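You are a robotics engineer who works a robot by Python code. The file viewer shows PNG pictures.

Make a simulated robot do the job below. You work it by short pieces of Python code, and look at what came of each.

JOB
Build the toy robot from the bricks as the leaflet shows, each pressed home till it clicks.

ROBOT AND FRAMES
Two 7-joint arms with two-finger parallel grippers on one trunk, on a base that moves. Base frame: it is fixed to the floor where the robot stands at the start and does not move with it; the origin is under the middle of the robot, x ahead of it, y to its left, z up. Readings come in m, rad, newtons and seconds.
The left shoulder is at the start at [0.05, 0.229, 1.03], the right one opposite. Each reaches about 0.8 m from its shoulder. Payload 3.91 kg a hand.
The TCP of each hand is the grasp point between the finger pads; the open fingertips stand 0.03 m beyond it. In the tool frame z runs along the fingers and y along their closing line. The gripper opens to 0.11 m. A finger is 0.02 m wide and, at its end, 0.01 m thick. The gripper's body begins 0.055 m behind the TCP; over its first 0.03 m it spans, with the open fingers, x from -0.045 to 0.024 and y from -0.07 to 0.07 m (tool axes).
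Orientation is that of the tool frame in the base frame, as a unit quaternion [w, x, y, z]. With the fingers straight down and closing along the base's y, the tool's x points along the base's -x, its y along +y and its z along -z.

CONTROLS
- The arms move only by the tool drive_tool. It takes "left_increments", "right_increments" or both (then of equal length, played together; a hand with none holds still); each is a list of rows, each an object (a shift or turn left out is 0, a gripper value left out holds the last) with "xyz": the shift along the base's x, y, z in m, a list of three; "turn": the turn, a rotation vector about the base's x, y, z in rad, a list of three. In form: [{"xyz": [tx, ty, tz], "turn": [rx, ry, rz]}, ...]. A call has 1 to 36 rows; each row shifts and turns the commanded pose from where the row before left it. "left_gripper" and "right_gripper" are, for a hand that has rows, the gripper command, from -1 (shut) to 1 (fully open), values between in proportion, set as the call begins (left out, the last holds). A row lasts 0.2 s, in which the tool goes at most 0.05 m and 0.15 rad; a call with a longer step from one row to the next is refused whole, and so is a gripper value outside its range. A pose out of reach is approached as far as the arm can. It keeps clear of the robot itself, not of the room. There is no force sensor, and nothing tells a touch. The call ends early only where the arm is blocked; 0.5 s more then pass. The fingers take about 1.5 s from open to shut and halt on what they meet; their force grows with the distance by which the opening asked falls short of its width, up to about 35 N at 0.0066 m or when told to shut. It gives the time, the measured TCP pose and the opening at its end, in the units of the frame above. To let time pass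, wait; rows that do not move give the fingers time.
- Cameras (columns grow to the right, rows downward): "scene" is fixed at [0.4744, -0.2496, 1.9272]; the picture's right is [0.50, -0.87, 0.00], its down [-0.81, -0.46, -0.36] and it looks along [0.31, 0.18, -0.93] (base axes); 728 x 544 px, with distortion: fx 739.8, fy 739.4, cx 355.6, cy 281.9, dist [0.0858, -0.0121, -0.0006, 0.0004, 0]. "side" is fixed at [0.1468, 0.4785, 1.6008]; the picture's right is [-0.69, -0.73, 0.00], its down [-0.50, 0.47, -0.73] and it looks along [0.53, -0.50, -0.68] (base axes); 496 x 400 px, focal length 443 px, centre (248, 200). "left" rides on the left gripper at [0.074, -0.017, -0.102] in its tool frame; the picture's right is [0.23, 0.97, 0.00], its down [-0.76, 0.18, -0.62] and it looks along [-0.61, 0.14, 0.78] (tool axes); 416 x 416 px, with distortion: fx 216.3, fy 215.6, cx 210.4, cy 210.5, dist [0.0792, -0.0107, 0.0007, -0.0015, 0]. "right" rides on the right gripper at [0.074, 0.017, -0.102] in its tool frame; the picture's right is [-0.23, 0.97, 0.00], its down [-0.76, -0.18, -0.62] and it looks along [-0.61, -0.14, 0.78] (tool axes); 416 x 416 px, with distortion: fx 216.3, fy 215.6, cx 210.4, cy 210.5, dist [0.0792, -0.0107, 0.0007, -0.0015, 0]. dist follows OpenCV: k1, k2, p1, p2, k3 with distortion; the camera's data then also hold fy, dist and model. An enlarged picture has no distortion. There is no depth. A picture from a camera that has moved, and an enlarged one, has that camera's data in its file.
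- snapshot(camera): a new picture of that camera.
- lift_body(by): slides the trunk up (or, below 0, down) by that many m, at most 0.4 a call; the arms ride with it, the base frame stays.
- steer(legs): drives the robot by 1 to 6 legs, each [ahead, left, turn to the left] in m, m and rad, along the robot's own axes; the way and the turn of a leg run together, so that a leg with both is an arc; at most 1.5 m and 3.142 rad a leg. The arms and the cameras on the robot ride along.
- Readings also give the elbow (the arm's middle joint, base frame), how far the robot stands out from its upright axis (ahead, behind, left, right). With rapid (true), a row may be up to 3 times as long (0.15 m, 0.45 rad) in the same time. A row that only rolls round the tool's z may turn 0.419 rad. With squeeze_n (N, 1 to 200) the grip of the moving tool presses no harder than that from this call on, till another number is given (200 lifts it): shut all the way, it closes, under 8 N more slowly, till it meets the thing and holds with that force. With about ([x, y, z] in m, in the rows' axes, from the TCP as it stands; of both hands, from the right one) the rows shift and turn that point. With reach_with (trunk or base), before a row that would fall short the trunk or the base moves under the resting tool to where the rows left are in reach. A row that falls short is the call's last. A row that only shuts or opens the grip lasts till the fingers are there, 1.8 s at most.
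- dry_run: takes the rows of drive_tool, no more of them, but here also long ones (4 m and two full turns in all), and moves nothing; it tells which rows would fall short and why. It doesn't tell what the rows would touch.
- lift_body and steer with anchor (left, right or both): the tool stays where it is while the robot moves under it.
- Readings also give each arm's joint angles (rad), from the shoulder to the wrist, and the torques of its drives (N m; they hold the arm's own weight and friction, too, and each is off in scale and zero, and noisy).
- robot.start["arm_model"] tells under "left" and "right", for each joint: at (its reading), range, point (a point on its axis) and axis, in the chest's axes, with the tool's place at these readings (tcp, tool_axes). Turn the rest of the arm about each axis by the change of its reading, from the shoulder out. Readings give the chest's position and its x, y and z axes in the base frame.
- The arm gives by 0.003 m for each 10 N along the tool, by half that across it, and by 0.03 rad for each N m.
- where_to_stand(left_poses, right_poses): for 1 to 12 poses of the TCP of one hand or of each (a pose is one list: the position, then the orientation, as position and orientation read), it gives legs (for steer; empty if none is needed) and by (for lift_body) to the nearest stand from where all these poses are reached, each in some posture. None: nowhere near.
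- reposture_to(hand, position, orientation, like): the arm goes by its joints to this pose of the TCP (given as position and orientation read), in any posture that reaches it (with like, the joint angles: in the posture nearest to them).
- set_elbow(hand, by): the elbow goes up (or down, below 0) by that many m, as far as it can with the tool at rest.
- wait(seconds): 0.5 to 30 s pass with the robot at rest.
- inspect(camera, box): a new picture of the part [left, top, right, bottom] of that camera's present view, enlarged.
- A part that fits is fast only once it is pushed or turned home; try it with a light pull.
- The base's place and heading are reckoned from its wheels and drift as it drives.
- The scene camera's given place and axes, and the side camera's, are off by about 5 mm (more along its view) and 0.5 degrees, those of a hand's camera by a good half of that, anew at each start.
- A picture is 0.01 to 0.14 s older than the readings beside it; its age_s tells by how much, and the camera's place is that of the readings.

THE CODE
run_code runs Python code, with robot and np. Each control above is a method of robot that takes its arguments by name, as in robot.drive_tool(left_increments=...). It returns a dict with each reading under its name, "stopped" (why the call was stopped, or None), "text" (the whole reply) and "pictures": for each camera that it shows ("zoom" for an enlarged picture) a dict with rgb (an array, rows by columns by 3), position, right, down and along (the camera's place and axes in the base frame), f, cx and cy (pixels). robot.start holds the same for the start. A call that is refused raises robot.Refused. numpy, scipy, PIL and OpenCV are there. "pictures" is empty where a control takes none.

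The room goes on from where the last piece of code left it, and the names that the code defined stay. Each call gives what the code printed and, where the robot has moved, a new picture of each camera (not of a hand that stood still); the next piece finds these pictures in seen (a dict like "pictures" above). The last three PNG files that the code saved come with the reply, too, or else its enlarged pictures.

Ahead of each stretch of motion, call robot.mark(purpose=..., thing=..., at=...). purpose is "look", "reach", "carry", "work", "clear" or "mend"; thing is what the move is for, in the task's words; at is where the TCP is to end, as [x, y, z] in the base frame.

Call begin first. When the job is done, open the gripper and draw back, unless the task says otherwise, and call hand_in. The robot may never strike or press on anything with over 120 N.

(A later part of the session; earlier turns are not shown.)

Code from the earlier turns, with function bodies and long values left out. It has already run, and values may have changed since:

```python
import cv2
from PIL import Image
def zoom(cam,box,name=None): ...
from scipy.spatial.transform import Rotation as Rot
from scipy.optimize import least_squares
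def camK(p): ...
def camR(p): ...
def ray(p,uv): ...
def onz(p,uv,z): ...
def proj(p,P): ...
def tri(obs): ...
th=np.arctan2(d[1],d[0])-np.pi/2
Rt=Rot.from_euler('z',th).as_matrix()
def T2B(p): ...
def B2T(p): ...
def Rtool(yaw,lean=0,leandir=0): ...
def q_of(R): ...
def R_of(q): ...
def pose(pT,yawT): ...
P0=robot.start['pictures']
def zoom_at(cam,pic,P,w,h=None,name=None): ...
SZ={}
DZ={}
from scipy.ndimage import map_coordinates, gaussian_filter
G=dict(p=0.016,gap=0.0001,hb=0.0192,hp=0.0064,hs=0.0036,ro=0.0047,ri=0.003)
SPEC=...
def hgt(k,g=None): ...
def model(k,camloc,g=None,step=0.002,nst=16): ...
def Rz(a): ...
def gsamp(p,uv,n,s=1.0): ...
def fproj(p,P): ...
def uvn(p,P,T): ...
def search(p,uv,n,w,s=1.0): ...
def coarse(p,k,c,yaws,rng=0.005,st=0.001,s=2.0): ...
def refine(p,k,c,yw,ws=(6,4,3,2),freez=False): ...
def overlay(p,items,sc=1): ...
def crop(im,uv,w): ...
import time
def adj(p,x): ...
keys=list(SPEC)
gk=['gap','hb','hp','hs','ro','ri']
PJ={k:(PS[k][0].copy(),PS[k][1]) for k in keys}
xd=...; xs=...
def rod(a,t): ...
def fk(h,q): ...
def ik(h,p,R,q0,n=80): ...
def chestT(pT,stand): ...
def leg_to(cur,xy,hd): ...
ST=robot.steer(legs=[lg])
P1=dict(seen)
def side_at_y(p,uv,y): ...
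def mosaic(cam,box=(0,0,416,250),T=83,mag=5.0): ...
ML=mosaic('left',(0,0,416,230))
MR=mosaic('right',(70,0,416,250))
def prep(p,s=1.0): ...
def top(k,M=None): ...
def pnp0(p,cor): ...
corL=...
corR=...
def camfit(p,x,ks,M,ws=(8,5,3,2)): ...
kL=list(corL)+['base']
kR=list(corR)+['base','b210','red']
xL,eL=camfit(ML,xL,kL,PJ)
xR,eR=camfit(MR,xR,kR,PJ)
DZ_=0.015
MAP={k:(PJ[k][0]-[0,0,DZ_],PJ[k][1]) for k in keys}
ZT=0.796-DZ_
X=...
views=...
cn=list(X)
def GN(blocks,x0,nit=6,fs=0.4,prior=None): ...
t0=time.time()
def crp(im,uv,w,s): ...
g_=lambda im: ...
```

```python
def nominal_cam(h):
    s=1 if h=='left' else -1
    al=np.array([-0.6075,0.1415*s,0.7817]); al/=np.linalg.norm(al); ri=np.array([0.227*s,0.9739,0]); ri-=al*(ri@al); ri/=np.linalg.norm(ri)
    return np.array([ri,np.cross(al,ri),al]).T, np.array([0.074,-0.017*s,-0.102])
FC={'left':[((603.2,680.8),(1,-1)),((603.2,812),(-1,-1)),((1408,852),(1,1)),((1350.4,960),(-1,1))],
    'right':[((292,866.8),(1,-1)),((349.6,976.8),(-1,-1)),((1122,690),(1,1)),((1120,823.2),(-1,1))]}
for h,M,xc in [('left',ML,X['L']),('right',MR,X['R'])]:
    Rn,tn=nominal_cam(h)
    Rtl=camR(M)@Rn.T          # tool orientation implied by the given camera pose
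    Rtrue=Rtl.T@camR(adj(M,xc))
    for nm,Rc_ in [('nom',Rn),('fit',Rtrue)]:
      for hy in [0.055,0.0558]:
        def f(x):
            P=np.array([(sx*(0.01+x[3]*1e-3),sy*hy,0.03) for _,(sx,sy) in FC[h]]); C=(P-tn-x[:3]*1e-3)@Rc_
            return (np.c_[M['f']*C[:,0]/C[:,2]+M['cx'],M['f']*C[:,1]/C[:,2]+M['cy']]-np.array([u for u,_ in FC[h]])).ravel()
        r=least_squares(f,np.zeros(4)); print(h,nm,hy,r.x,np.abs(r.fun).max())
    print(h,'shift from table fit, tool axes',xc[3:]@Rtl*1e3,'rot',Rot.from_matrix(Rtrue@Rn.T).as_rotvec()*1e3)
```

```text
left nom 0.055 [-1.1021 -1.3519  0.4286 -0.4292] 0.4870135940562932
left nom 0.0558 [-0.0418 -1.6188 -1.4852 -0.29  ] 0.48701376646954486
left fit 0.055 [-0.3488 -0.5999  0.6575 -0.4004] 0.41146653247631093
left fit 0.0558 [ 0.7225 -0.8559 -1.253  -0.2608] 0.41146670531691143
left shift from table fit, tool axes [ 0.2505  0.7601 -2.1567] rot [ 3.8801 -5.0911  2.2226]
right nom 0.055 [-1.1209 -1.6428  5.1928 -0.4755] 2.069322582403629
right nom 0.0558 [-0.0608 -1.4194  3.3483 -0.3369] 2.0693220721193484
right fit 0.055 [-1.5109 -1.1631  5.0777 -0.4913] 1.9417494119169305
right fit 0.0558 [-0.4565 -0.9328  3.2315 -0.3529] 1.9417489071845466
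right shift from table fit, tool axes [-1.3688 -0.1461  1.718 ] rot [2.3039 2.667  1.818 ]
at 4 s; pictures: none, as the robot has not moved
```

```python
tgt=T2B((-0.235,0.45,0)); hd=th+np.radians(-5)
cur=[*ST['chest position'][:2],np.arctan2(ST['chest axes'][0][1],ST['chest axes'][0][0])]
lg=leg_to(cur,tgt[:2],hd); print(tgt,hd,lg)
robot.mark(purpose='reach',thing='black 2x3 plates (feet)',at=[float(v) for v in tgt+Rz(hd)@np.array([0.404,0.102,1.043])])
ST=robot.steer(legs=[lg]); print(ST['text']); print(B2T(ST['chest position']))
```

```text
[ 0.4166 -0.1562  0.    ] 0.2756591181313123 [0.041692543185250924, 0.07035514182462552, -0.2331294926632831]
time_s: 5.0
left_position: [0.7779, 0.0525, 1.0428]
left_orientation: [0.001, -0.138, 0.99, 0.0]
left_finger_gap: 0.1101
left_joint angles: [1.944, 0.531, -1.382, 1.724, -1.178, 1.878, -1.854]
left_joint torques: [11.57, -0.57, 4.95, -2.13, -0.09, -0.02, -0.08]
left_elbow: [0.6138, 0.2821, 1.1381]
right_position: [0.8182, -0.2651, 1.084]
right_orientation: [0.0, -0.138, 0.99, 0.0]
right_finger_gap: 0.1099
right_joint angles: [2.075, 0.873, -1.36, 1.88, -1.035, 2.011, -1.976]
right_joint torques: [11.87, -1.91, 3.7, -2.27, 0.04, 0.05, -0.14]
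right_elbow: [0.7666, -0.5288, 1.1378]
trunk travel left (down, up): [-0.25, 0.253]
robot x, y, heading: [0.4154, -0.1569, 0.284]
stands out: [0.449, 0.295, 0.432, 0.52]
chest position: [0.4174, -0.1554, 1.029]
chest axes: [[0.962, 0.2732, 0.0], [-0.2732, 0.962, 0.0], [0.0, -0.0001, 1.0]]
[-0.234   0.4505  1.029 ]
at 5 s; pictures: scene, right, left, side
```

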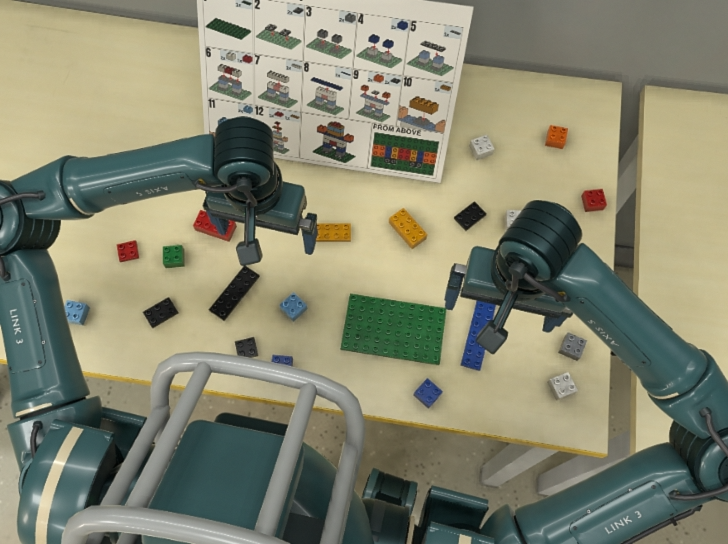

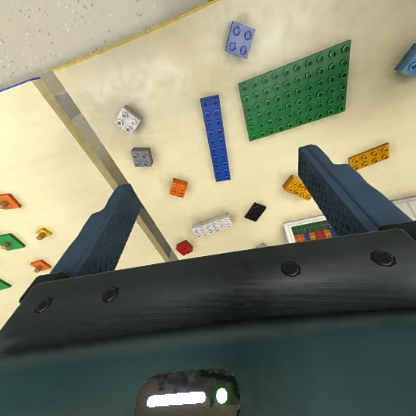

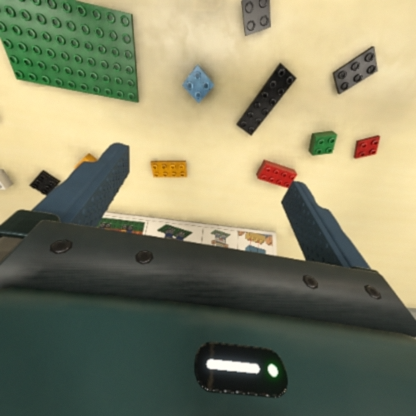

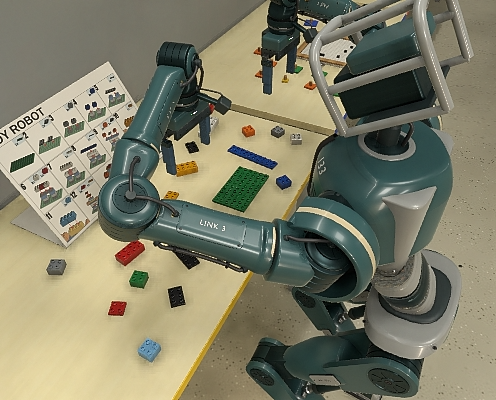

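```python
src=r'''
STATE={k:(MAP[k][0].copy(),Rz(MAP[k][1])) for k in keys}   # bottom centre, axes, map frame
HELD={'left':None,'right':None}; BUILT=['base']; GAP={'left':0.11,'right':0.11}; HE={}; POSE={}; LOG=[]
'''
exec(src)
for h,M,xc,d in [('left',ML,X['L'],(0.72,-0.86,-1.25)),('right',MR,X['R'],(-0.46,-0.93,3.23))]:
    Rn,tn=nominal_cam(h); Rtl=camR(M)@Rn.T; HE[h]=(Rtl.T@camR(adj(M,xc)),tn+np.array(d)*1e-3)
def yaw_of(R): return np.arctan2(R[1,0],R[0,0])
def wrap(a,per=2*np.pi): return (a+per/2)%per-per/2
def tyaw(R): return np.arctan2(-R[0,1],R[1,1])     # tool yaw as in Rtool
def pbox(k,c,R,sh=0.0,studs=False):
    nx,ny,_=SPEC[k]; hh=hgt(k)+(G['hs'] if studs else 0)
    return (c+R@np.array([0,0,hh/2]),R,np.array([nx*.008-G['gap']-sh,ny*.008-G['gap']-sh,hh/2-sh]))
def hand_boxes(p,R,gap,m=0.001,cam=None):
    B=[]
    for s in (1,-1):
        B.append(((0,s*(gap/2+0.005),0.015),(0.010+m,0.005+m,0.015+m)))
        B.append(((0,s*(gap/2+0.009),-0.024),(0.012+m,0.009+m,0.033)))
        B.append(((0,s*(gap/2+0.012),-0.06),(0.026,0.014,0.012)))
    B.append(((-0.0105,0,-0.085),(0.0345+m,0.07,0.03+m)))
    if cam: B.append(((0.08,-0.017 if cam=='left' else 0.017,-0.112),(0.022,0.022,0.022))); B.append(((0,0,-0.17),(0.05,0.05,0.06)))
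    return [(p+R@np.array(c),R,np.array(e_)) for c,e_ in B]
def occluded(o,P,boxes):
    oc=np.zeros(len(P),bool)
    for c,R,e_ in boxes:
        a=(o-c)@R; d=(P-o)@R; d=np.where(np.abs(d)<1e-12,1e-12,d); t1=(-e_-a)/d; t2=(e_-a)/d
        tn=np.minimum(t1,t2).max(1); tf=np.maximum(t1,t2).min(1); oc|=(tn<tf)&(tn<0.9995)&(tf>0)
    return oc
def stud_occl(o,P,items):
    oc=np.zeros(len(P),bool)
    for k,c,R in items:
        nx,ny,_=SPEC[k]; a=(o-c)@R; Q=(P-c)@R
        for z in (hgt(k)+G['hs']-0.0003,hgt(k)+G['hs']*0.6,hgt(k)+G['hs']*0.25):
            t=(z-a[2])/(Q[:,2]-a[2]+1e-12); I=a+(Q-a)*t[:,None]
            gx=np.clip(np.round(I[:,0]/.016+(nx-1)/2),0,nx-1)-(nx-1)/2; gy=np.clip(np.round(I[:,1]/.016+(ny-1)/2),0,ny-1)-(ny-1)/2
            oc|=(t>0)&(t<1)&(np.hypot(I[:,0]-gx*.016,I[:,1]-gy*.016)<0.0051)
    return oc
def setcam(M,o,Rc):
    q={k:v for k,v in M.items()}; q['position']=np.array(o); q['right'],q['down'],q['along']=Rc.T; q['_R']=Rc; return q
def cam_of(h,p,R): return p+R@HE[h][1], R@HE[h][0]
def tool_of(h,o,Rc): R=Rc@HE[h][0].T; return o-R@HE[h][1],R
def edges(pc,items,others,hb,step=0.0012,nst=20):
    o=pc['position']; PP=[];TT=[];KD=[];ID=[]
    for i,(k,c,R) in enumerate(items):
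        m,t,kd=model(k,(o-c)@R,step=step,nst=nst); PP.append(m@R.T+c);TT.append(t@R.T);KD.append(kd);ID.append(np.full(len(kd),i))
    P=np.vstack(PP);T=np.vstack(TT);kd=np.concatenate(KD);ID=np.concatenate(ID)
    ok=((P-o)@pc['along'])>0.03; uv=fproj(pc,P); H_,W_=pc['rgb'].shape[:2]
    ok&=(uv[:,0]>8)&(uv[:,0]<W_-9)&(uv[:,1]>8)&(uv[:,1]<H_-9)
    P,T,kd,ID=P[ok],T[ok],kd[ok],ID[ok]
    al=list(items)+list(others)
    ok=~occluded(o,P,[pbox(k,c,R,0.0002) for k,c,R in al]+hb)&~stud_occl(o,P,al)
    # edges covered by a part that sits on top
    for k,c,R in al:
        Q=(P-c)@R; e_=pbox(k,c,R)[2]; ok&=~((np.abs(Q[:,0])<e_[0]-0.0005)&(np.abs(Q[:,1])<e_[1]-0.0005)&(Q[:,2]>-0.001)&(Q[:,2]<hgt(k)-0.0005))
    return P[ok],T[ok],kd[ok],ID[ok]
def move_items(items,x,cen):
    Rr=Rot.from_rotvec(x[:3]).as_matrix(); return [(k,cen+Rr@(c-cen)+x[3:],Rr@R) for k,c,R in items]
def fit_group(pc,items,others,hb,rng=(0.003,0.003,0.002),sig=(20,20,30,5,5,5),ws=(7,5,3,2.5,2.5),cen=None,yaws=(0,),st_=0.0006):
    """rigid correction x (rotvec about cen, shift) that lays the items on the picture"""
    prep(pc,1.0); prep(pc,2.5)
    P,T,kd,_=edges(pc,items,others,hb,0.003,10)
    if len(P)<20: return None
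    if cen is None: cen=P.mean(0)
    x=np.zeros(6)
    if rng is not None:
        if len(P)>700: s=np.random.RandomState(0).choice(len(P),700,replace=False); P,T,kd=P[s],T[s],kd[s]
        ax=[np.arange(-np.floor(r/s_),np.floor(r/s_)+.1)*s_ for r,s_ in zip(rng,(st_,st_,st_*1.4))]
        D=np.stack(np.meshgrid(*ax,indexing='ij'),-1).reshape(-1,3); best=-1
        for yw in yaws:
            Py=(P-cen)@Rz(yw).T+cen; uv,n=uvn(pc,Py,T@Rz(yw).T)
            UV=fproj(pc,(Py[None]+D[:,None]).reshape(-1,3)).reshape(len(D),-1,2)
            sc=np.sqrt(gsamp(pc,UV,np.broadcast_to(n,UV.shape),2.5)).mean(1); i=np.argmax(sc)
            if sc[i]>best: best=sc[i]; x=np.r_[0,0,yw,D[i]]
    for w in ws:
        it=move_items(items,x,cen); P,T,kd,ID=edges(pc,it,others,hb)
        P0_=(P-cen-x[3:])@Rot.from_rotvec(x[:3]).as_matrix()
        uv,n=uvn(pc,P,T); q,st=search(pc,uv,n,w); wt=np.sqrt(np.clip(st/0.02,0,1))*np.where(kd==4,.6,1)
        fun=lambda y:wt*np.sum((fproj(pc,P0_@Rot.from_rotvec(y[:3]*1e-3).as_matrix().T+cen+y[3:]*1e-3)-q)*n,1)
        y,H,res=GN([(fun,list(range(6)),True),(lambda y:3*y/np.array(sig,float),list(range(6)),False)],x*1e3,fs=max(.7,w/3.5)); x=y*1e-3
    r=fun(y)/np.maximum(wt,1e-6); inl=np.mean((wt>0.25)&(np.abs(r)<1.2))
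    return dict(x=x,cen=cen,items=move_items(items,x,cen),res=res,inl=inl,n=len(P),sd=3*np.sqrt(np.diag(np.linalg.inv(H))))
def draw(pc,items,others,hb,im=None,col=(255,0,255)):
    im=pc['rgb'].copy() if im is None else im
    P,_,_,_=edges(pc,items,others,hb,0.0015,16)
    for u,v in fproj(pc,P): cv2.circle(im,(int(round(u*16)),int(round(v*16))),18,col,-1,cv2.LINE_AA,4)
    return im
def statics(): return [k for k in keys if k not in [v[0] for v in HELD.values() if v]]
def held_item(h,p,R):
    return [(HELD[h][0],p+R@HELD[h][1],R@HELD[h][2])] if HELD[h] else []
def locate(h,M,ks=None,guess=None,rng=(0.003,0.003,0.002),yaws=(0,),verbose=True):
    p,R=guess or POSE[h]; o,Rc=cam_of(h,p,R); prep(M,1.0); prep(M,2.5); pc=setcam(M,o,Rc)
    ks=ks or statics(); items=[(k,*STATE[k]) for k in ks]; others=[(k,*STATE[k]) for k in statics() if k not in ks]+held_item(h,p,R)
    r=fit_group(pc,items,others,hand_boxes(p,R,GAP[h]),rng=rng,yaws=yaws)
    Rr=Rot.from_rotvec(r['x'][:3]).as_matrix(); o2=r['cen']+Rr.T@(o-r['cen']-r['x'][3:]); Rc2=Rr.T@Rc
    p2,R2=tool_of(h,o2,Rc2)
    if verbose: print(h,'located: T',B2T(p2),'yawT %.2f'%np.degrees(tyaw(R2)-th),'tilt(T,mrad)',(R2[:,2]@Rt)[:2]*1e3,'vs guess mm',(p2-p)@Rt*1e3,'inl %.2f res %.2f n %d'%(r['inl'],r['res'],r['n']),'sd',r['sd'].round(2))
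    return p2,R2,setcam(M,o2,Rc2)
def given(h,M):
    Rn,tn=nominal_cam(h); R=camR(M)@Rn.T; return M['position']-R@tn,R
t0=time.time()
ML2=mosaic('left',(0,0,416,230)); MR2=mosaic('right',(70,0,416,250))
for h,M in [('left',ML2),('right',MR2)]:
    g=given(h,M); p,R,pc=locate(h,M,guess=g,rng=(0.006,0.006,0.002),yaws=(-.008,0,.008)); POSE[h]=(p,R)
    print('  reading',B2T(ST[h+'_position']),'dyaw mrad',(tyaw(R)-tyaw(g[1]))*1e3,time.time()-t0)
    LOG.append(dict(h=h,M=M,pc=pc,rd=ST,stand='A'))
Image.fromarray(draw(pc,[(k,*STATE[k]) for k in keys],[],hand_boxes(p,R,0.11))).resize((1000,713)).save('a.png')
```

```text
left located: T [0.177  0.5188 1.0444] yawT -4.80 tilt(T,mrad) [-0.0981  1.6748] vs guess mm [-0.3791  2.9944 -0.2958] inl 0.76 res 0.21 n 6419 sd [0.39 0.6  0.13 0.02 0.03 0.05]
  reading [0.1769 0.5169 1.0428] dyaw mrad 0.3784424866235536 37.03820085525513
right located: T [0.1032 0.207  1.0853] yawT -4.89 tilt(T,mrad) [-0.2263  1.7111] vs guess mm [1.0944 2.3134 1.4722] inl 0.80 res 0.14 n 7585 sd [0.46 0.48 0.19 0.03 0.03 0.07]
  reading [0.1018 0.2057 1.084 ] dyaw mrad 3.271452038134226 41.940563917160034
at 5 s; pictures: a.png
```

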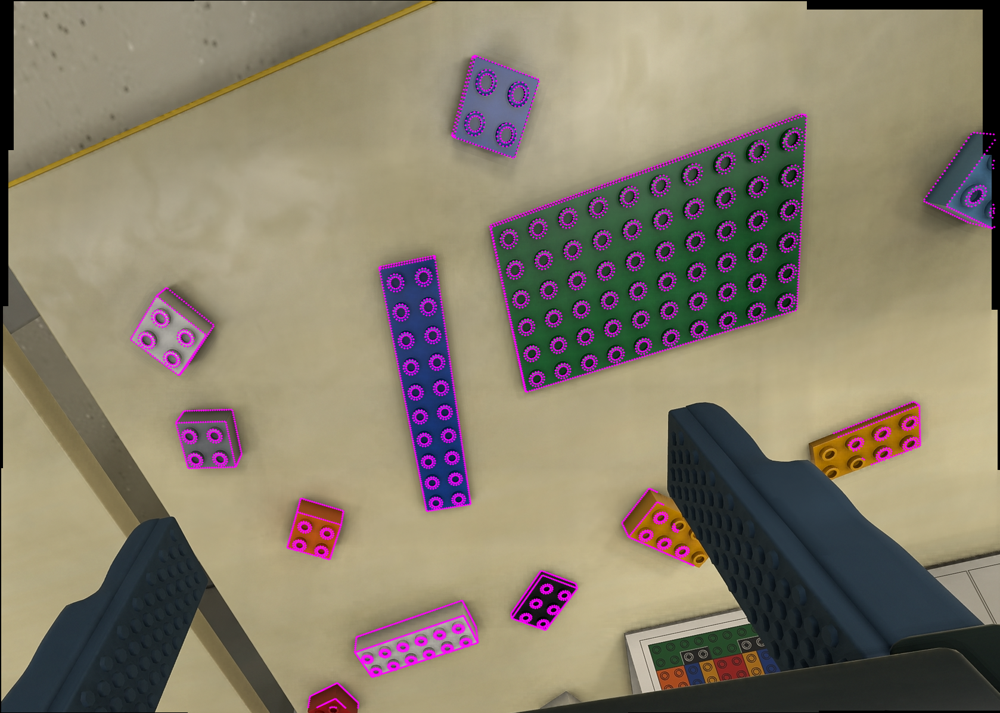

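```python
UP=np.array([0,0,1.]); TIP=0.03; ST_=ST
def Tp(x,y,z): return T2B((x,y,z))
# leaflet: slab from its bottom edge to its top edge, and its foot
_a=Tp(0.424,0.50,ZT); _b=Tp(0.572,0.50,1.05); _u=(_b-_a)/np.linalg.norm(_b-_a); _y=Rt[:,1]
LEAF=[((_a+_b)/2,np.array([np.cross(_y,_u),_y,_u]).T,np.array([0.006,0.216,0.152])),(Tp(0.53,0.50,ZT+.003),Rt,np.array([0.11,0.216,0.004]))]
def bez(p0,p1,a,b,n=400,via=None):
    C=[p0]+([p0+UP*a] if a else [])+([np.array(v) for v in via] if via else [])+([p1+UP*b] if b else [])+[p1]
    from math import comb
    t=np.linspace(0,1,n)[:,None]; d=len(C)-1
    return sum(comb(d,i)*t**i*(1-t)**(d-i)*np.array(c) for i,c in enumerate(C))
def prof(N,r=0.35):
    t=np.linspace(0,1,2001); v=np.minimum(1,np.minimum(t,1-t)/r); v=np.sin(v*np.pi/2)**1.5; s=np.cumsum(v); s=(s-s[0])/(s[-1]-s[0])
    return np.interp(np.arange(N+1)/N,t,s)
def path(P0_,P1_,a=0.05,b=0.05,N=None,via=None,vmax=0.042,wmax=0.145,dyaw=None,rwin=(0.05,0.95)):
    p0,R0=P0_; p1,R1=P1_; C=bez(p0,p1,a,b,via=via); L=np.r_[0,np.cumsum(np.linalg.norm(np.diff(C,axis=0),axis=1))]
    if dyaw is None: dyaw=wrap(tyaw(R1)-tyaw(R0))
    rest=Rot.from_matrix(R1@(Rz(dyaw)@R0).T).as_rotvec()
    for n in ([N] if N else range(3,60)):
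        s=prof(n); P=np.array([np.interp(s*L[-1],L,C[:,i]) for i in range(3)]).T
        tt=np.clip((np.arange(n+1)/n-rwin[0])/(rwin[1]-rwin[0]),0,1); u=np.interp(tt,np.linspace(0,1,201),prof(200,0.2))
        if np.linalg.norm(np.diff(P,axis=0),axis=1).max()<=vmax and np.abs(np.diff(u)*dyaw).max()<=wmax: break
    return [(P[i],Rot.from_rotvec(rest*u[i]).as_matrix()@Rz(dyaw*u[i])@R0) for i in range(n+1)]
def rows_of(pth):
    return [{'xyz':[round(float(v),6) for v in pth[i+1][0]-pth[i][0]],'turn':[round(float(v),6) for v in Rot.from_matrix(pth[i+1][1]@pth[i][1].T).as_rotvec()]} for i in range(len(pth)-1)]
_g=np.array([(x,y,z) for x in np.linspace(-1,1,5) for y in np.linspace(-1,1,7) for z in np.linspace(-1,1,4) if max(abs(x),abs(y),abs(z))==1])
def box_pts(B): return np.vstack([c+(_g*e_)@R.T for c,R,e_ in B])
def sdist(P,b):
    q=np.abs((P-b[0])@b[1])-b[2]; return (np.linalg.norm(np.maximum(q,0),axis=1)+np.minimum(q.max(1),0)).min()
def dense(pth,k=3):
    out=[]
    for (p0,R0),(p1,R1) in zip(pth[:-1],pth[1:]):
        rv=Rot.from_matrix(R1@R0.T).as_rotvec()
        for t in np.arange(1,k+1)/k: out.append((p0+(p1-p0)*t,Rot.from_rotvec(rv*t).as_matrix()@R0))
    return out
def clearance(h,pth,gap,skip=(),show=4):
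    ob={k:pbox(k,*STATE[k],studs=True) for k in statics() if k not in skip}; ob['leaf']=LEAF[0]; ob['leaffoot']=LEAF[1]; mn={}
    for i,(p,R) in enumerate(dense(pth)):
        P=box_pts(hand_boxes(p,R,gap,0,h)+[pbox(*it) for it in held_item(h,p,R)])
        for k,b in ob.items():
            if np.linalg.norm(b[0]-p)<0.25+b[2].max():
                d=sdist(P,b)
                if d<mn.get(k,(9,))[0]: mn[k]=(d,i/3)
    s=sorted(mn.items(),key=lambda v:v[1][0])[:show]
    print(h,'clear mm:',', '.join('%s %.0f@%.0f'%(k,d*1e3,i) for k,(d,i) in s),'| rows',len(pth)-1)
    return s[0][1][0] if s else 1
def hands_apart(pl,pr):
    mn=9
    for (p,R),(p2,R2) in zip(dense(pl,2),dense(pr,2)):
        P=box_pts(hand_boxes(p,R,0.07,0,'left')); mn=min(mn,min(sdist(P,b) for b in hand_boxes(p2,R2,0.07,0,'right')))
    print('hands apart mm %.0f'%(mn*1e3)); return mn
def gcmd(g): return float(np.clip(g/0.055-1,-1,1))
def pad(pth,N,front=False): return ([pth[0]]*(N+1-len(pth))+pth) if front else (pth+[pth[-1]]*(N+1-len(pth)))
def dry(left=None,right=None):
    N=max(len(p) for p in (left,right) if p)-1
    kw={h+'_increments':rows_of(pad(p,N)) for h,p in (('left',left),('right',right)) if p}
    print(robot.dry_run(**kw)['text'])
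def run(left=None,right=None,gl=None,gr=None,**kw):
    global ST
    N=max(len(p) for p in (left,right) if p)-1
    for h,p,g in (('left',left,gl),('right',right,gr)):
        if p:
            kw[h+'_increments']=rows_of(pad(p,N))
            if g is not None: kw[h+'_gripper']=gcmd(g)
    ST=robot.drive_tool(**kw)
    for h,p in (('left',left),('right',right)):
        GAP[h]=ST[h+'_finger_gap']
        if p:
            POSE[h]=p[-1]
            print(h,'read-aim mm(T)',((np.array(ST[h+'_position'])-p[-1][0])@Rt*1e3).round(1),'rot mrad(T)',(Rot.from_matrix(R_of(ST[h+'_orientation'])@p[-1][1].T).as_rotvec()@Rt*1e3).round(0),'gap %.1f'%(GAP[h]*1e3),'q',ST[h+'_joint angles'],'tq',ST[h+'_joint torques'])
    print('t',ST['time_s'],'stopped',ST['stopped'],'chest z',ST['chest position'][2])
    if ST['stopped']: print(ST['text'])
    return ST
def mark(purpose,thing,p): robot.mark(purpose=purpose,thing=thing,at=[round(float(v),4) for v in p])
def grasp_pose(k,psiT,ztip,off=0.0):
    """tool pose for part k: yaw nearest psiT (deg, table frame) that is square to the part; fingertips ztip over its bottom"""
    c,R=STATE[k]; a=np.radians(psiT)+th; a=a+wrap(yaw_of(R)-a,np.pi/2); Rg=Rtool(a)
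    return c+UP*(ztip+TIP)+Rg[:,0]*off,Rg
def above(P,d): return P[0]+UP*d,P[1]
pl=path(POSE['left'],above(grasp_pose('k23A',42,0.002),0.03),0,0.08)
pr=path(POSE['right'],above(grasp_pose('k23B',-42,0.002),0.03),0,0.10)
N=max(len(pl),len(pr))-1
pl=path(POSE['left'],pl[-1],0,0.08,N=N); pr=path(POSE['right'],pr[-1],0,0.10,N=N)
clearance('left',pl,0.075); clearance('right',pr,0.06); hands_apart(pl,pr); dry(pl,pr)
```

```text
left clear mm: k23A 26@13, k26 41@13, green22 48@13, lbA 73@13 | rows 13
right clear mm: k23B 26@13, w26 27@13, leaf 41@13, leaffoot 42@13 | rows 13
hands apart mm 178
every row is in reach
at 5 s; pictures: scene, side
```

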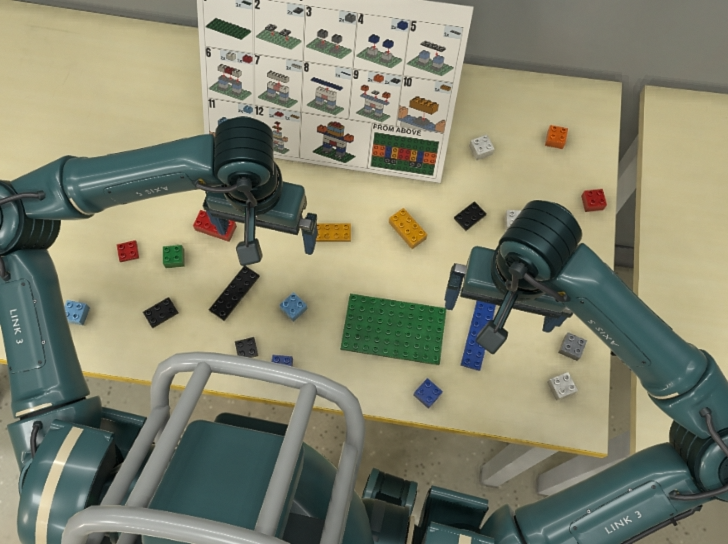

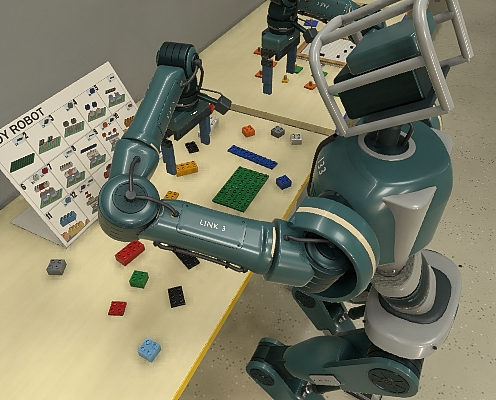

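```python
mark('reach','black 2x3 plates (feet)',pl[-1][0])
run(pl,pr,0.070,0.054)
def look(h,box=(70,20,350,240)):
    M=mosaic(h,box); return M
M1=look('left'); M2=look('right')
ims=[]
for h,M in (('left',M1),('right',M2)):
    p,R,pc=locate(h,M); POSE[h]=(p,R); LOG.append(dict(h=h,M=M,pc=pc,rd=ST,stand='A'))
    print('  vision-reading mm(T)',(p-ST[h+'_position'])@Rt*1e3,'vision-given',(p-given(h,M)[0])@Rt*1e3)
    ims.append(cv2.resize(draw(pc,[(k,*STATE[k]) for k in keys],[],hand_boxes(p,R,GAP[h])),(800,630),interpolation=cv2.INTER_AREA))
Image.fromarray(np.hstack(ims)).save('a.png')
```

```text
left read-aim mm(T) [-2.2 -1.2 -2.8] rot mrad(T) [-4.  1. -3.] gap 70.0 q [1.744, 1.319, -1.763, 2.306, -1.555, 1.52, -1.34] tq [7.09, -1.96, 3.95, 0.18, -0.09, 0.01, -0.15]
right read-aim mm(T) [-0.3 -1.3 -1. ] rot mrad(T) [-3.  7. -1.] gap 53.6 q [1.663, 0.291, -1.803, 0.824, -1.367, 1.487, -1.984] tq [22.23, 1.34, 3.41, -0.22, -0.02, 0.01, -0.11]
t 8.0 stopped None chest z 1.0324
left located: T [0.1183 0.7087 0.8418] yawT 42.06 tilt(T,mrad) [-2.4325 -3.4408] vs guess mm [-1.1073  0.148  -1.1508] inl 0.73 res 0.33 n 622 sd [4.65 6.42 1.74 0.06 0.07 0.13]
  vision-reading mm(T) [1.1357 1.3925 1.6492] vision-given [1.0998 0.9881 0.6286]
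right located: T [0.3706 0.2292 0.8433] yawT -41.84 tilt(T,mrad) [-3.2657 -0.5178] vs guess mm [0.3701 0.0097 0.3328] inl 0.77 res 0.13 n 449 sd [5.9  6.36 1.97 0.13 0.09 0.32]
  vision-reading mm(T) [0.6607 1.3493 1.3328] vision-given [0.2964 0.8315 1.3093]
at 8 s; pictures: scene, right, left, side, a.png
```

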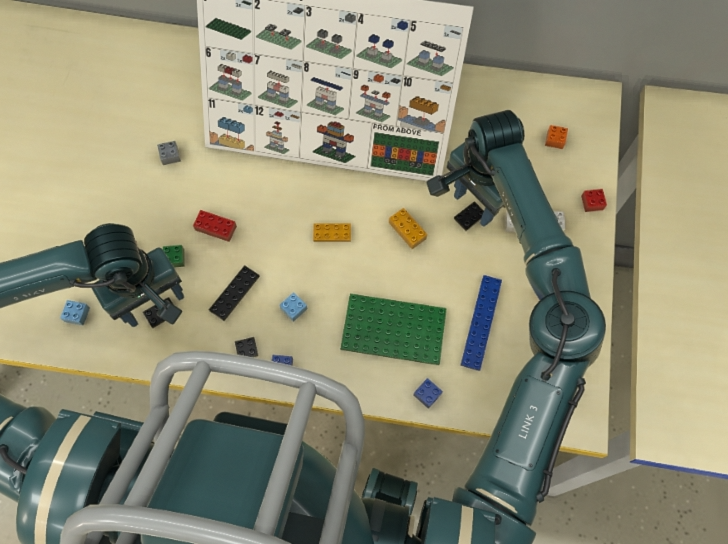

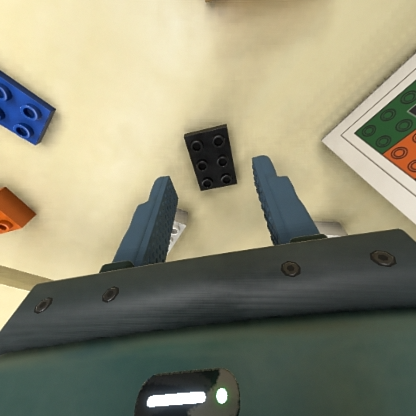

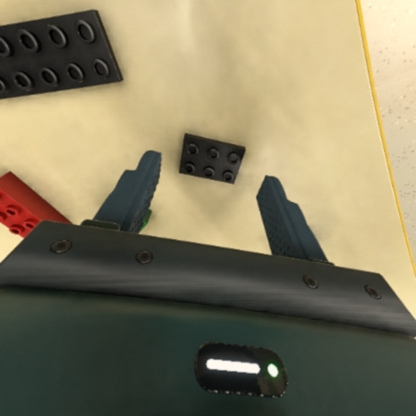

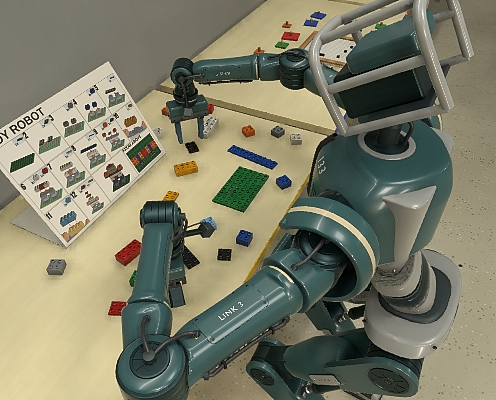

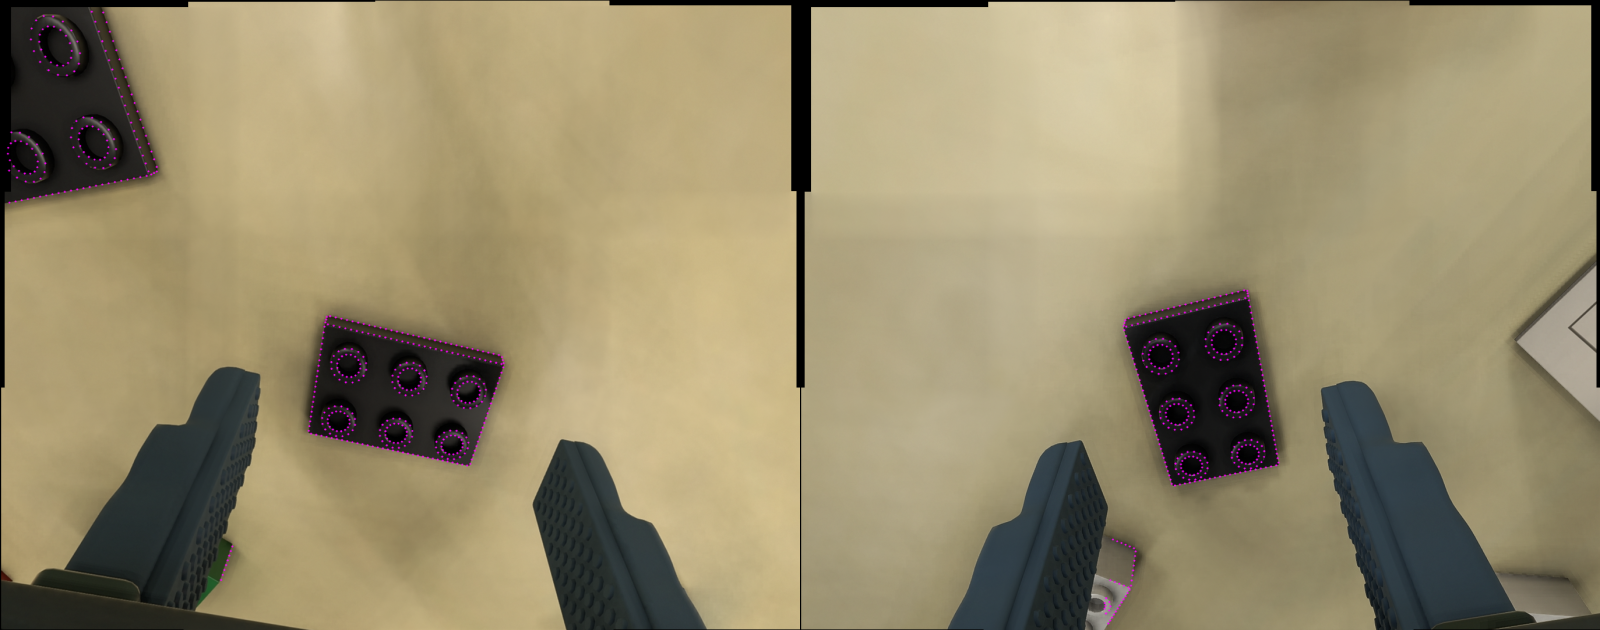

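```python
pl=path(POSE['left'],grasp_pose('k23A',42,0.002),0,0.02,N=4)
pr=path(POSE['right'],grasp_pose('k23B',-42,0.002),0,0.02,N=4)
clearance('left',pl,0.07,skip=['k23A']); clearance('right',pr,0.054,skip=['k23B'])
mark('reach','black 2x3 plates (feet)',pl[-1][0])
run(pl,pr)
def look(h,box=(0,0,416,240)): return mosaic(h,box)
def relook(h,ks=None,box=(0,0,416,240),**kw):
    M=look(h,box); p,R,pc=locate(h,M,ks,**kw); POSE[h]=(p,R); LOG.append(dict(h=h,pc={k:v for k,v in pc.items() if not k.startswith('_h')},rd=ST,given=given(h,M),pose=(p,R)))
    print('  vision-reading mm(T)',((p-ST[h+'_position'])@Rt*1e3).round(1),'vision-given',((p-given(h,M)[0])@Rt*1e3).round(1),'rot',(Rot.from_matrix(R@given(h,M)[1].T).as_rotvec()@R*1e3).round(1))
    return pc
pcl=relook('left'); pcr=relook('right')
for h,k in (('left','k23A'),('right','k23B')):
    p,R=POSE[h]; print(h,'part in tool mm',(STATE[k][0]-p)@R*1e3)
```

```text
left clear mm: k26 33@4, green22 43@4, lbA 69@4, red24 96@4 | rows 4
right clear mm: w26 20@4, leaf 32@4, leaffoot 33@4, b210 68@4 | rows 4
left read-aim mm(T) [ 0.1 -2.4 -0.4] rot mrad(T) [ 5. -5. -1.] gap 70.0 q [1.674, 1.304, -1.798, 2.297, -1.642, 1.459, -1.323] tq [6.81, -0.78, 4.84, -0.13, -0.02, -0.08, -0.07]
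right read-aim mm(T) [-2.7 -0.9 -1.7] rot mrad(T) [-0. -4. -1.] gap 53.6 q [1.614, 0.3, -1.813, 0.841, -1.391, 1.424, -1.972] tq [21.69, 0.13, 3.55, -0.69, 0.02, 0.02, -0.14]
t 9.2 stopped None chest z 1.0324
left located: T [0.1202 0.7076 0.8137] yawT 42.35 tilt(T,mrad) [4.6148 5.3118] vs guess mm [ 0.8289 -0.8765  0.6693] inl 0.73 res 0.29 n 771 sd [2.29 1.52 0.88 0.04 0.04 0.06]
  vision-reading mm(T) [0.7 1.5 1.1] vision-given [0.5 1.5 0.3] rot [-3.  -0.4 -1.6]
right located: T [0.3695 0.229  0.8118] yawT -41.82 tilt(T,mrad) [ 6.665  -3.7969] vs guess mm [-0.676  -0.159  -1.2014] inl 0.77 res 0.27 n 491 sd [1.46 2.06 1.07 0.07 0.06 0.14]
  vision-reading mm(T) [2.  0.7 0.5] vision-given [0.9 1.9 1. ] rot [ 0.3 -3.  -1.8]
left part in tool mm [ 0.2504  1.1795 32.6693]
right part in tool mm [-0.1668  0.5195 30.8016]
at 9 s; pictures: scene, right, left, side, 224_zoom.png, 225_zoom.png, 226_zoom.png
```

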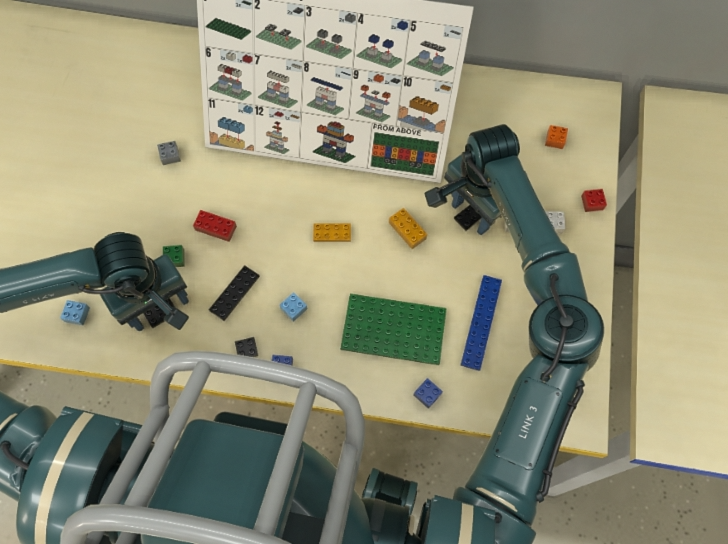

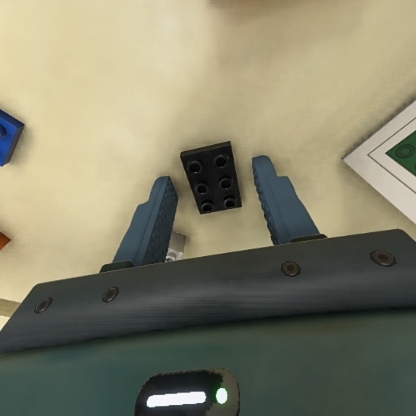

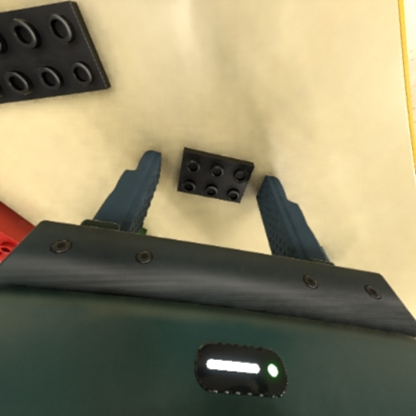

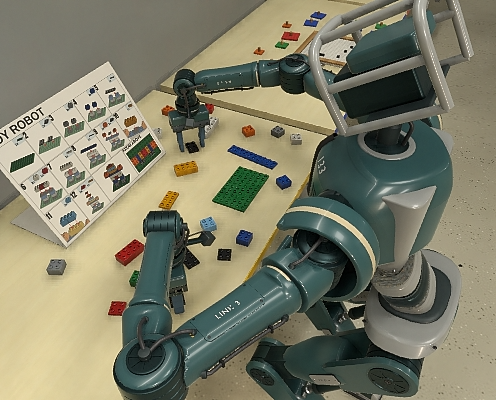

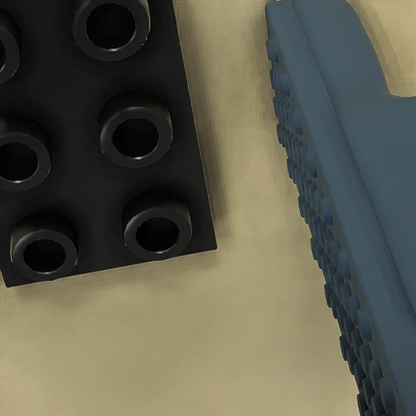

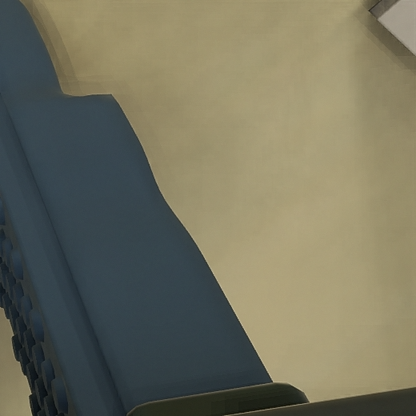

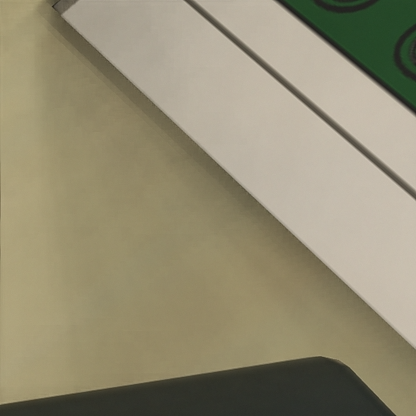

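```python
# keep the commanded pose apart from the measured one
CMD={}
for h,k,ps,i in (('left','k23A',42,2),('right','k23B',-42,3)):
    aim1=above(grasp_pose(k,ps,0.002),0.03); aim2=grasp_pose(k,ps,0.002); pc=LOG[i]['pc']; m1=tool_of(h,pc['position'],pc['_R'])
    CMD[h]=(aim1[0]+aim2[0]-m1[0],aim2[1]@m1[1].T@aim1[1])
_run=run
def run(left=None,right=None,gl=None,gr=None,**kw):
    old=dict(POSE); r=_run(left,right,gl,gr,**kw)
    for h,p in (('left',left),('right',right)):
        if p: CMD[h]=(CMD[h][0]+p[-1][0]-p[0][0],p[-1][1]@p[0][1].T@CMD[h][1]); POSE[h]=CMD[h]
    return r
def still(h,n=1): return [CMD[h]]*(n+1)
def line(h,d,n=1):
    p,R=CMD[h]; return [(p+np.array(d)*s,R) for s in (prof(n) if n>2 else np.arange(n+1)/n)]
def err(h):
    p,R=POSE[h]; c,Rc=CMD[h]; print('  ',h,'actual-cmd mm(T)',((p-c)@Rt*1e3).round(2),'rot mrad(T)',(Rot.from_matrix(R@Rc.T).as_rotvec()@Rt*1e3).round(1))
err('left');err('right')
mark('reach','black 2x3 plate (left foot)',CMD['left'][0])
run(still('left',3),pad(line('right',UP*0.0015,1),3),gl=0)
def fit_held(h,pc,k,guess,rng=(0.002,0.002,0.002),sig=(15,15,15,3,3,3),yaws=(0,)):
    p,R=POSE[h]; others=[(j,*STATE[j]) for j in statics() if j!=k]
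    r=fit_group(pc,[(k,*guess)],others,hand_boxes(p,R,GAP[h],0.0007),rng=rng,sig=sig,cen=guess[0],yaws=yaws,st_=0.0004)
    _,c,Rk=r['items'][0]; HELD[h]=(k,(c-p)@R,R.T@Rk); rv=Rot.from_matrix(Rk@guess[1].T).as_rotvec()
    print('  held',k,'in tool mm',(HELD[h][1]*1e3).round(2),'tilt in tool mrad',(HELD[h][2][:2,2]*1e3).round(1),'yaw off %.2f'%np.degrees(wrap(np.arctan2(HELD[h][2][1,0],HELD[h][2][0,0]),np.pi/2)),'moved mm',((c-guess[0])@R*1e3).round(2),'inl %.2f n %d'%(r['inl'],r['n']),'sd',r['sd'].round(2))
    return c,Rk
pcl=relook('left',ks=[k for k in keys if k!='k23A']); err('left')
c,Rk=fit_held('left',pcl,'k23A',STATE['k23A']); print(c[2]-ZT)
def view(h,pc,cen=None,w=800,name='a.png',ov=True,gam=0.7):
    p,R=POSE[h]; im=(np.clip((pc['rgb']/255.)**gam,0,1)*255).astype(np.uint8)
    if ov: im=draw(pc,[(k,*STATE[k]) for k in statics()]+held_item(h,p,R),[],hand_boxes(p,R,GAP[h]),im)
    uv=fproj(pc,(p+R[:,2]*0.035 if cen is None else cen)[None])[0]; im=crop(im,uv,w)
    if w>800: im=cv2.resize(im,(800,800),interpolation=cv2.INTER_AREA)
    if name: Image.fromarray(im).save(name)
    return im
_=view('left',pcl,w=640)
```

```text
left actual-cmd mm(T) [-0.28 -0.73 -0.48] rot mrad(T) [ 1.9 -2.2  0.7]
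   right actual-cmd mm(T) [-0.31 -0.15 -0.87] rot mrad(T) [-4.3 -3.4 -0.5]
left read-aim mm(T) [-1.  -2.1 -1.7] rot mrad(T) [-2. -3. -1.] gap 46.7 q [1.674, 1.304, -1.798, 2.295, -1.641, 1.457, -1.326] tq [7.14, -1.28, 4.69, -0.17, -0.02, -0.03, -0.07]
right read-aim mm(T) [-1.6 -1.9 -2.5] rot mrad(T) [-1. -1. -2.] gap 53.6 q [1.616, 0.3, -1.812, 0.843, -1.389, 1.428, -1.972] tq [21.12, 0.48, 3.41, -0.52, 0.02, 0.05, -0.14]
t 10.4 stopped None chest z 1.0324
left located: T [0.12   0.7076 0.814 ] yawT 42.26 tilt(T,mrad) [2.9663 6.7691] vs guess mm [-0.547  -0.7475 -0.1626] inl 0.73 res 0.30 n 353 sd [5.44 4.2  1.62 0.12 0.03 0.21]
  vision-reading mm(T) [0.5 1.3 1.5] vision-given [0.2 1.3 0.6] rot [-5.7 -1.3 -0.9]
   left actual-cmd mm(T) [-0.55 -0.75 -0.16] rot mrad(T) [ 3.3 -0.5 -0.8]
  held k23A in tool mm [ 0.13 -0.12 32.48] tilt in tool mrad [-2.5  2.4] yaw off 0.21 moved mm [ 0.1  -1.06 -0.52] inl 0.72 n 373 sd [7.   7.71 4.5  0.09 0.22 0.34]
0.0005115310564614006
at 10 s; pictures: scene, left, side, a.png
```

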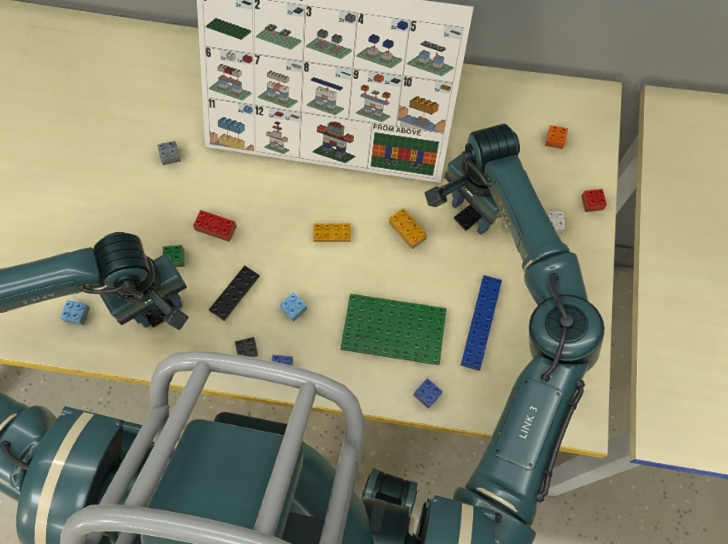

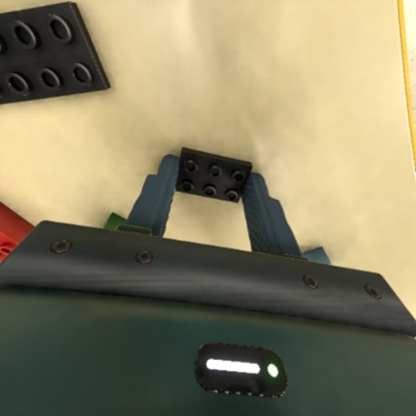

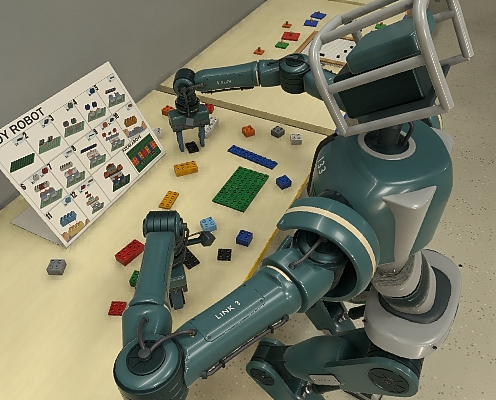

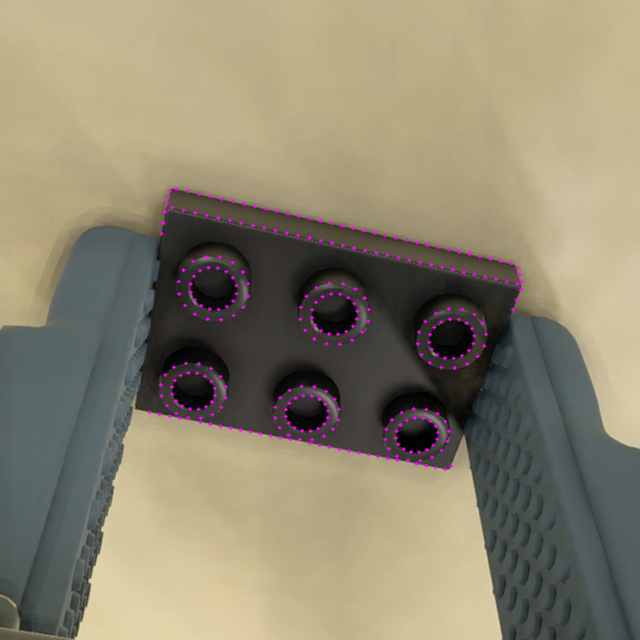

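```python
HP,HB=0.0064,0.0192
lv=np.cumsum([0,HP,HP,HB,HB,HP,HB,HB,HP,HP,HB,HB,HP,HP])
# place on the green plate: x (back +), y (left +), height of the bottom, quarter turn
PLAN={'k23A':(-.008,.032,lv[1],1),'k23B':(-.008,-.032,lv[1],1),'greyA':(0,.032,lv[2],0),'greyB':(0,-.032,lv[2],0),'blueA':(0,.032,lv[3],0),'blueB':(0,-.032,lv[3],0),
 'k26':(0,0,lv[4],0),'whiteA':(0,.032,lv[5],0),'red':(0,0,lv[5],0),'whiteB':(0,-.032,lv[5],0),'w26':(0,0,lv[6],0),'b210':(0,0,lv[7],0),
 'orA':(0,.064,lv[8],0),'orB':(0,-.064,lv[8],0),'k22':(0,0,lv[8],0),'yB':(0,0,lv[9],0),'lbA':(0,.016,lv[10],0),'lbB':(0,-.016,lv[10],0),'yP':(0,0,lv[11],0),'redP':(0,0,lv[12],0)}
def seat(k):
    c,R=STATE['base']; x,y,z,q=PLAN[k]; return c+R@np.array([x,y,z]),R@Rz(q*np.pi/2)
def place_pose(h,psiT,level=True):
    """tool pose that puts the held part on its seat, tool yaw near psiT"""
    k,ct,Rk=HELD[h]; c,R=seat(k); per=np.pi/2 if SPEC[k][0]==SPEC[k][1] else np.pi
    Rg=Rtool(np.radians(psiT)+th); d=wrap(yaw_of(R)-yaw_of(Rg@Rk),per); Rg=Rz(d)@Rg
    return c-Rg@ct,Rg
tp=place_pose('left',90); print(B2T(tp[0]),np.degrees(tyaw(tp[1])-th))
pl=path(CMD['left'],above(tp,0.012),0.07,0.07)
clearance('left',pl,GAP['left']); hands_apart(pl,pad(still('right'),len(pl)-1))
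mark('carry','black 2x3 plate (left foot)',pl[-1][0])
run(pl)
def over(h,psiT=None,**kw):
    """locate the hand against the model, then the held part; tell how the part stands to its seat"""
    pc=relook(h,ks=BUILT,**kw); err(h); p,R=POSE[h]; k=HELD[h][0]
    c,Rk=fit_held(h,pc,k,held_item(h,p,R)[0][1:],rng=(0.0012,0.0012,0.0012))
    return pc,offs(k,c,Rk)
def offs(k,c,Rk):
    cs,Rs=seat(k); Rb=STATE['base'][1]; per=np.pi/2 if SPEC[k][0]==SPEC[k][1] else np.pi
    d=(c-cs)@Rb; dy=wrap(yaw_of(Rk)-yaw_of(Rs),per)
    print('  >>',k,'off seat mm',(d*1e3).round(2),'yaw %.2f'%np.degrees(dy),'tilt mrad',((Rk[:,2]@Rb)[:2]*1e3).round(1))
    return Rb@d,dy
pcl,o=over('left'); _=view('left',pcl,w=1000)
```

```text
[0.1419 0.3629 0.8199] 89.90142156381877
left clear mm: base 8@14, k26 28@3, lbB 39@8, green22 47@0 | rows 14
hands apart mm 90
left read-aim mm(T) [ 0.4 -2.2  0.5] rot mrad(T) [ 3. -1. -1.] gap 46.7 q [1.707, 0.098, -1.737, 1.67, -1.449, 1.41, 0.065] tq [11.87, -0.34, 5.76, -0.77, -0.11, -0.1, -0.12]
t 13.5 stopped None chest z 1.0308
left located: T [0.1433 0.3633 0.8331] yawT 89.90 tilt(T,mrad) [-1.0732  1.2907] vs guess mm [1.3317 0.4427 1.2724] inl 0.66 res 0.33 n 1572 sd [1.39 1.93 0.58 0.03 0.03 0.07]
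  vision-reading mm(T) [0.9 2.7 0.7] vision-given [ 0.9 -0.1 -0.2] rot [-2.2  2.2 -2.2]
   left actual-cmd mm(T) [1.33 0.44 1.27] rot mrad(T) [ 1.3  1.1 -0. ]
  held k23A in tool mm [-0.09 -0.05 32.72] tilt in tool mrad [-7.8  2.1] yaw off 0.19 moved mm [-0.22  0.07  0.25] inl 0.76 n 373 sd [6.48 8.75 4.81 0.17 0.2  0.37]
  >> k23A off seat mm [ 1.22  0.71 13.02] yaw 0.02 tilt mrad [-1.   6.5]
at 14 s; pictures: scene, left, side, a.png
```

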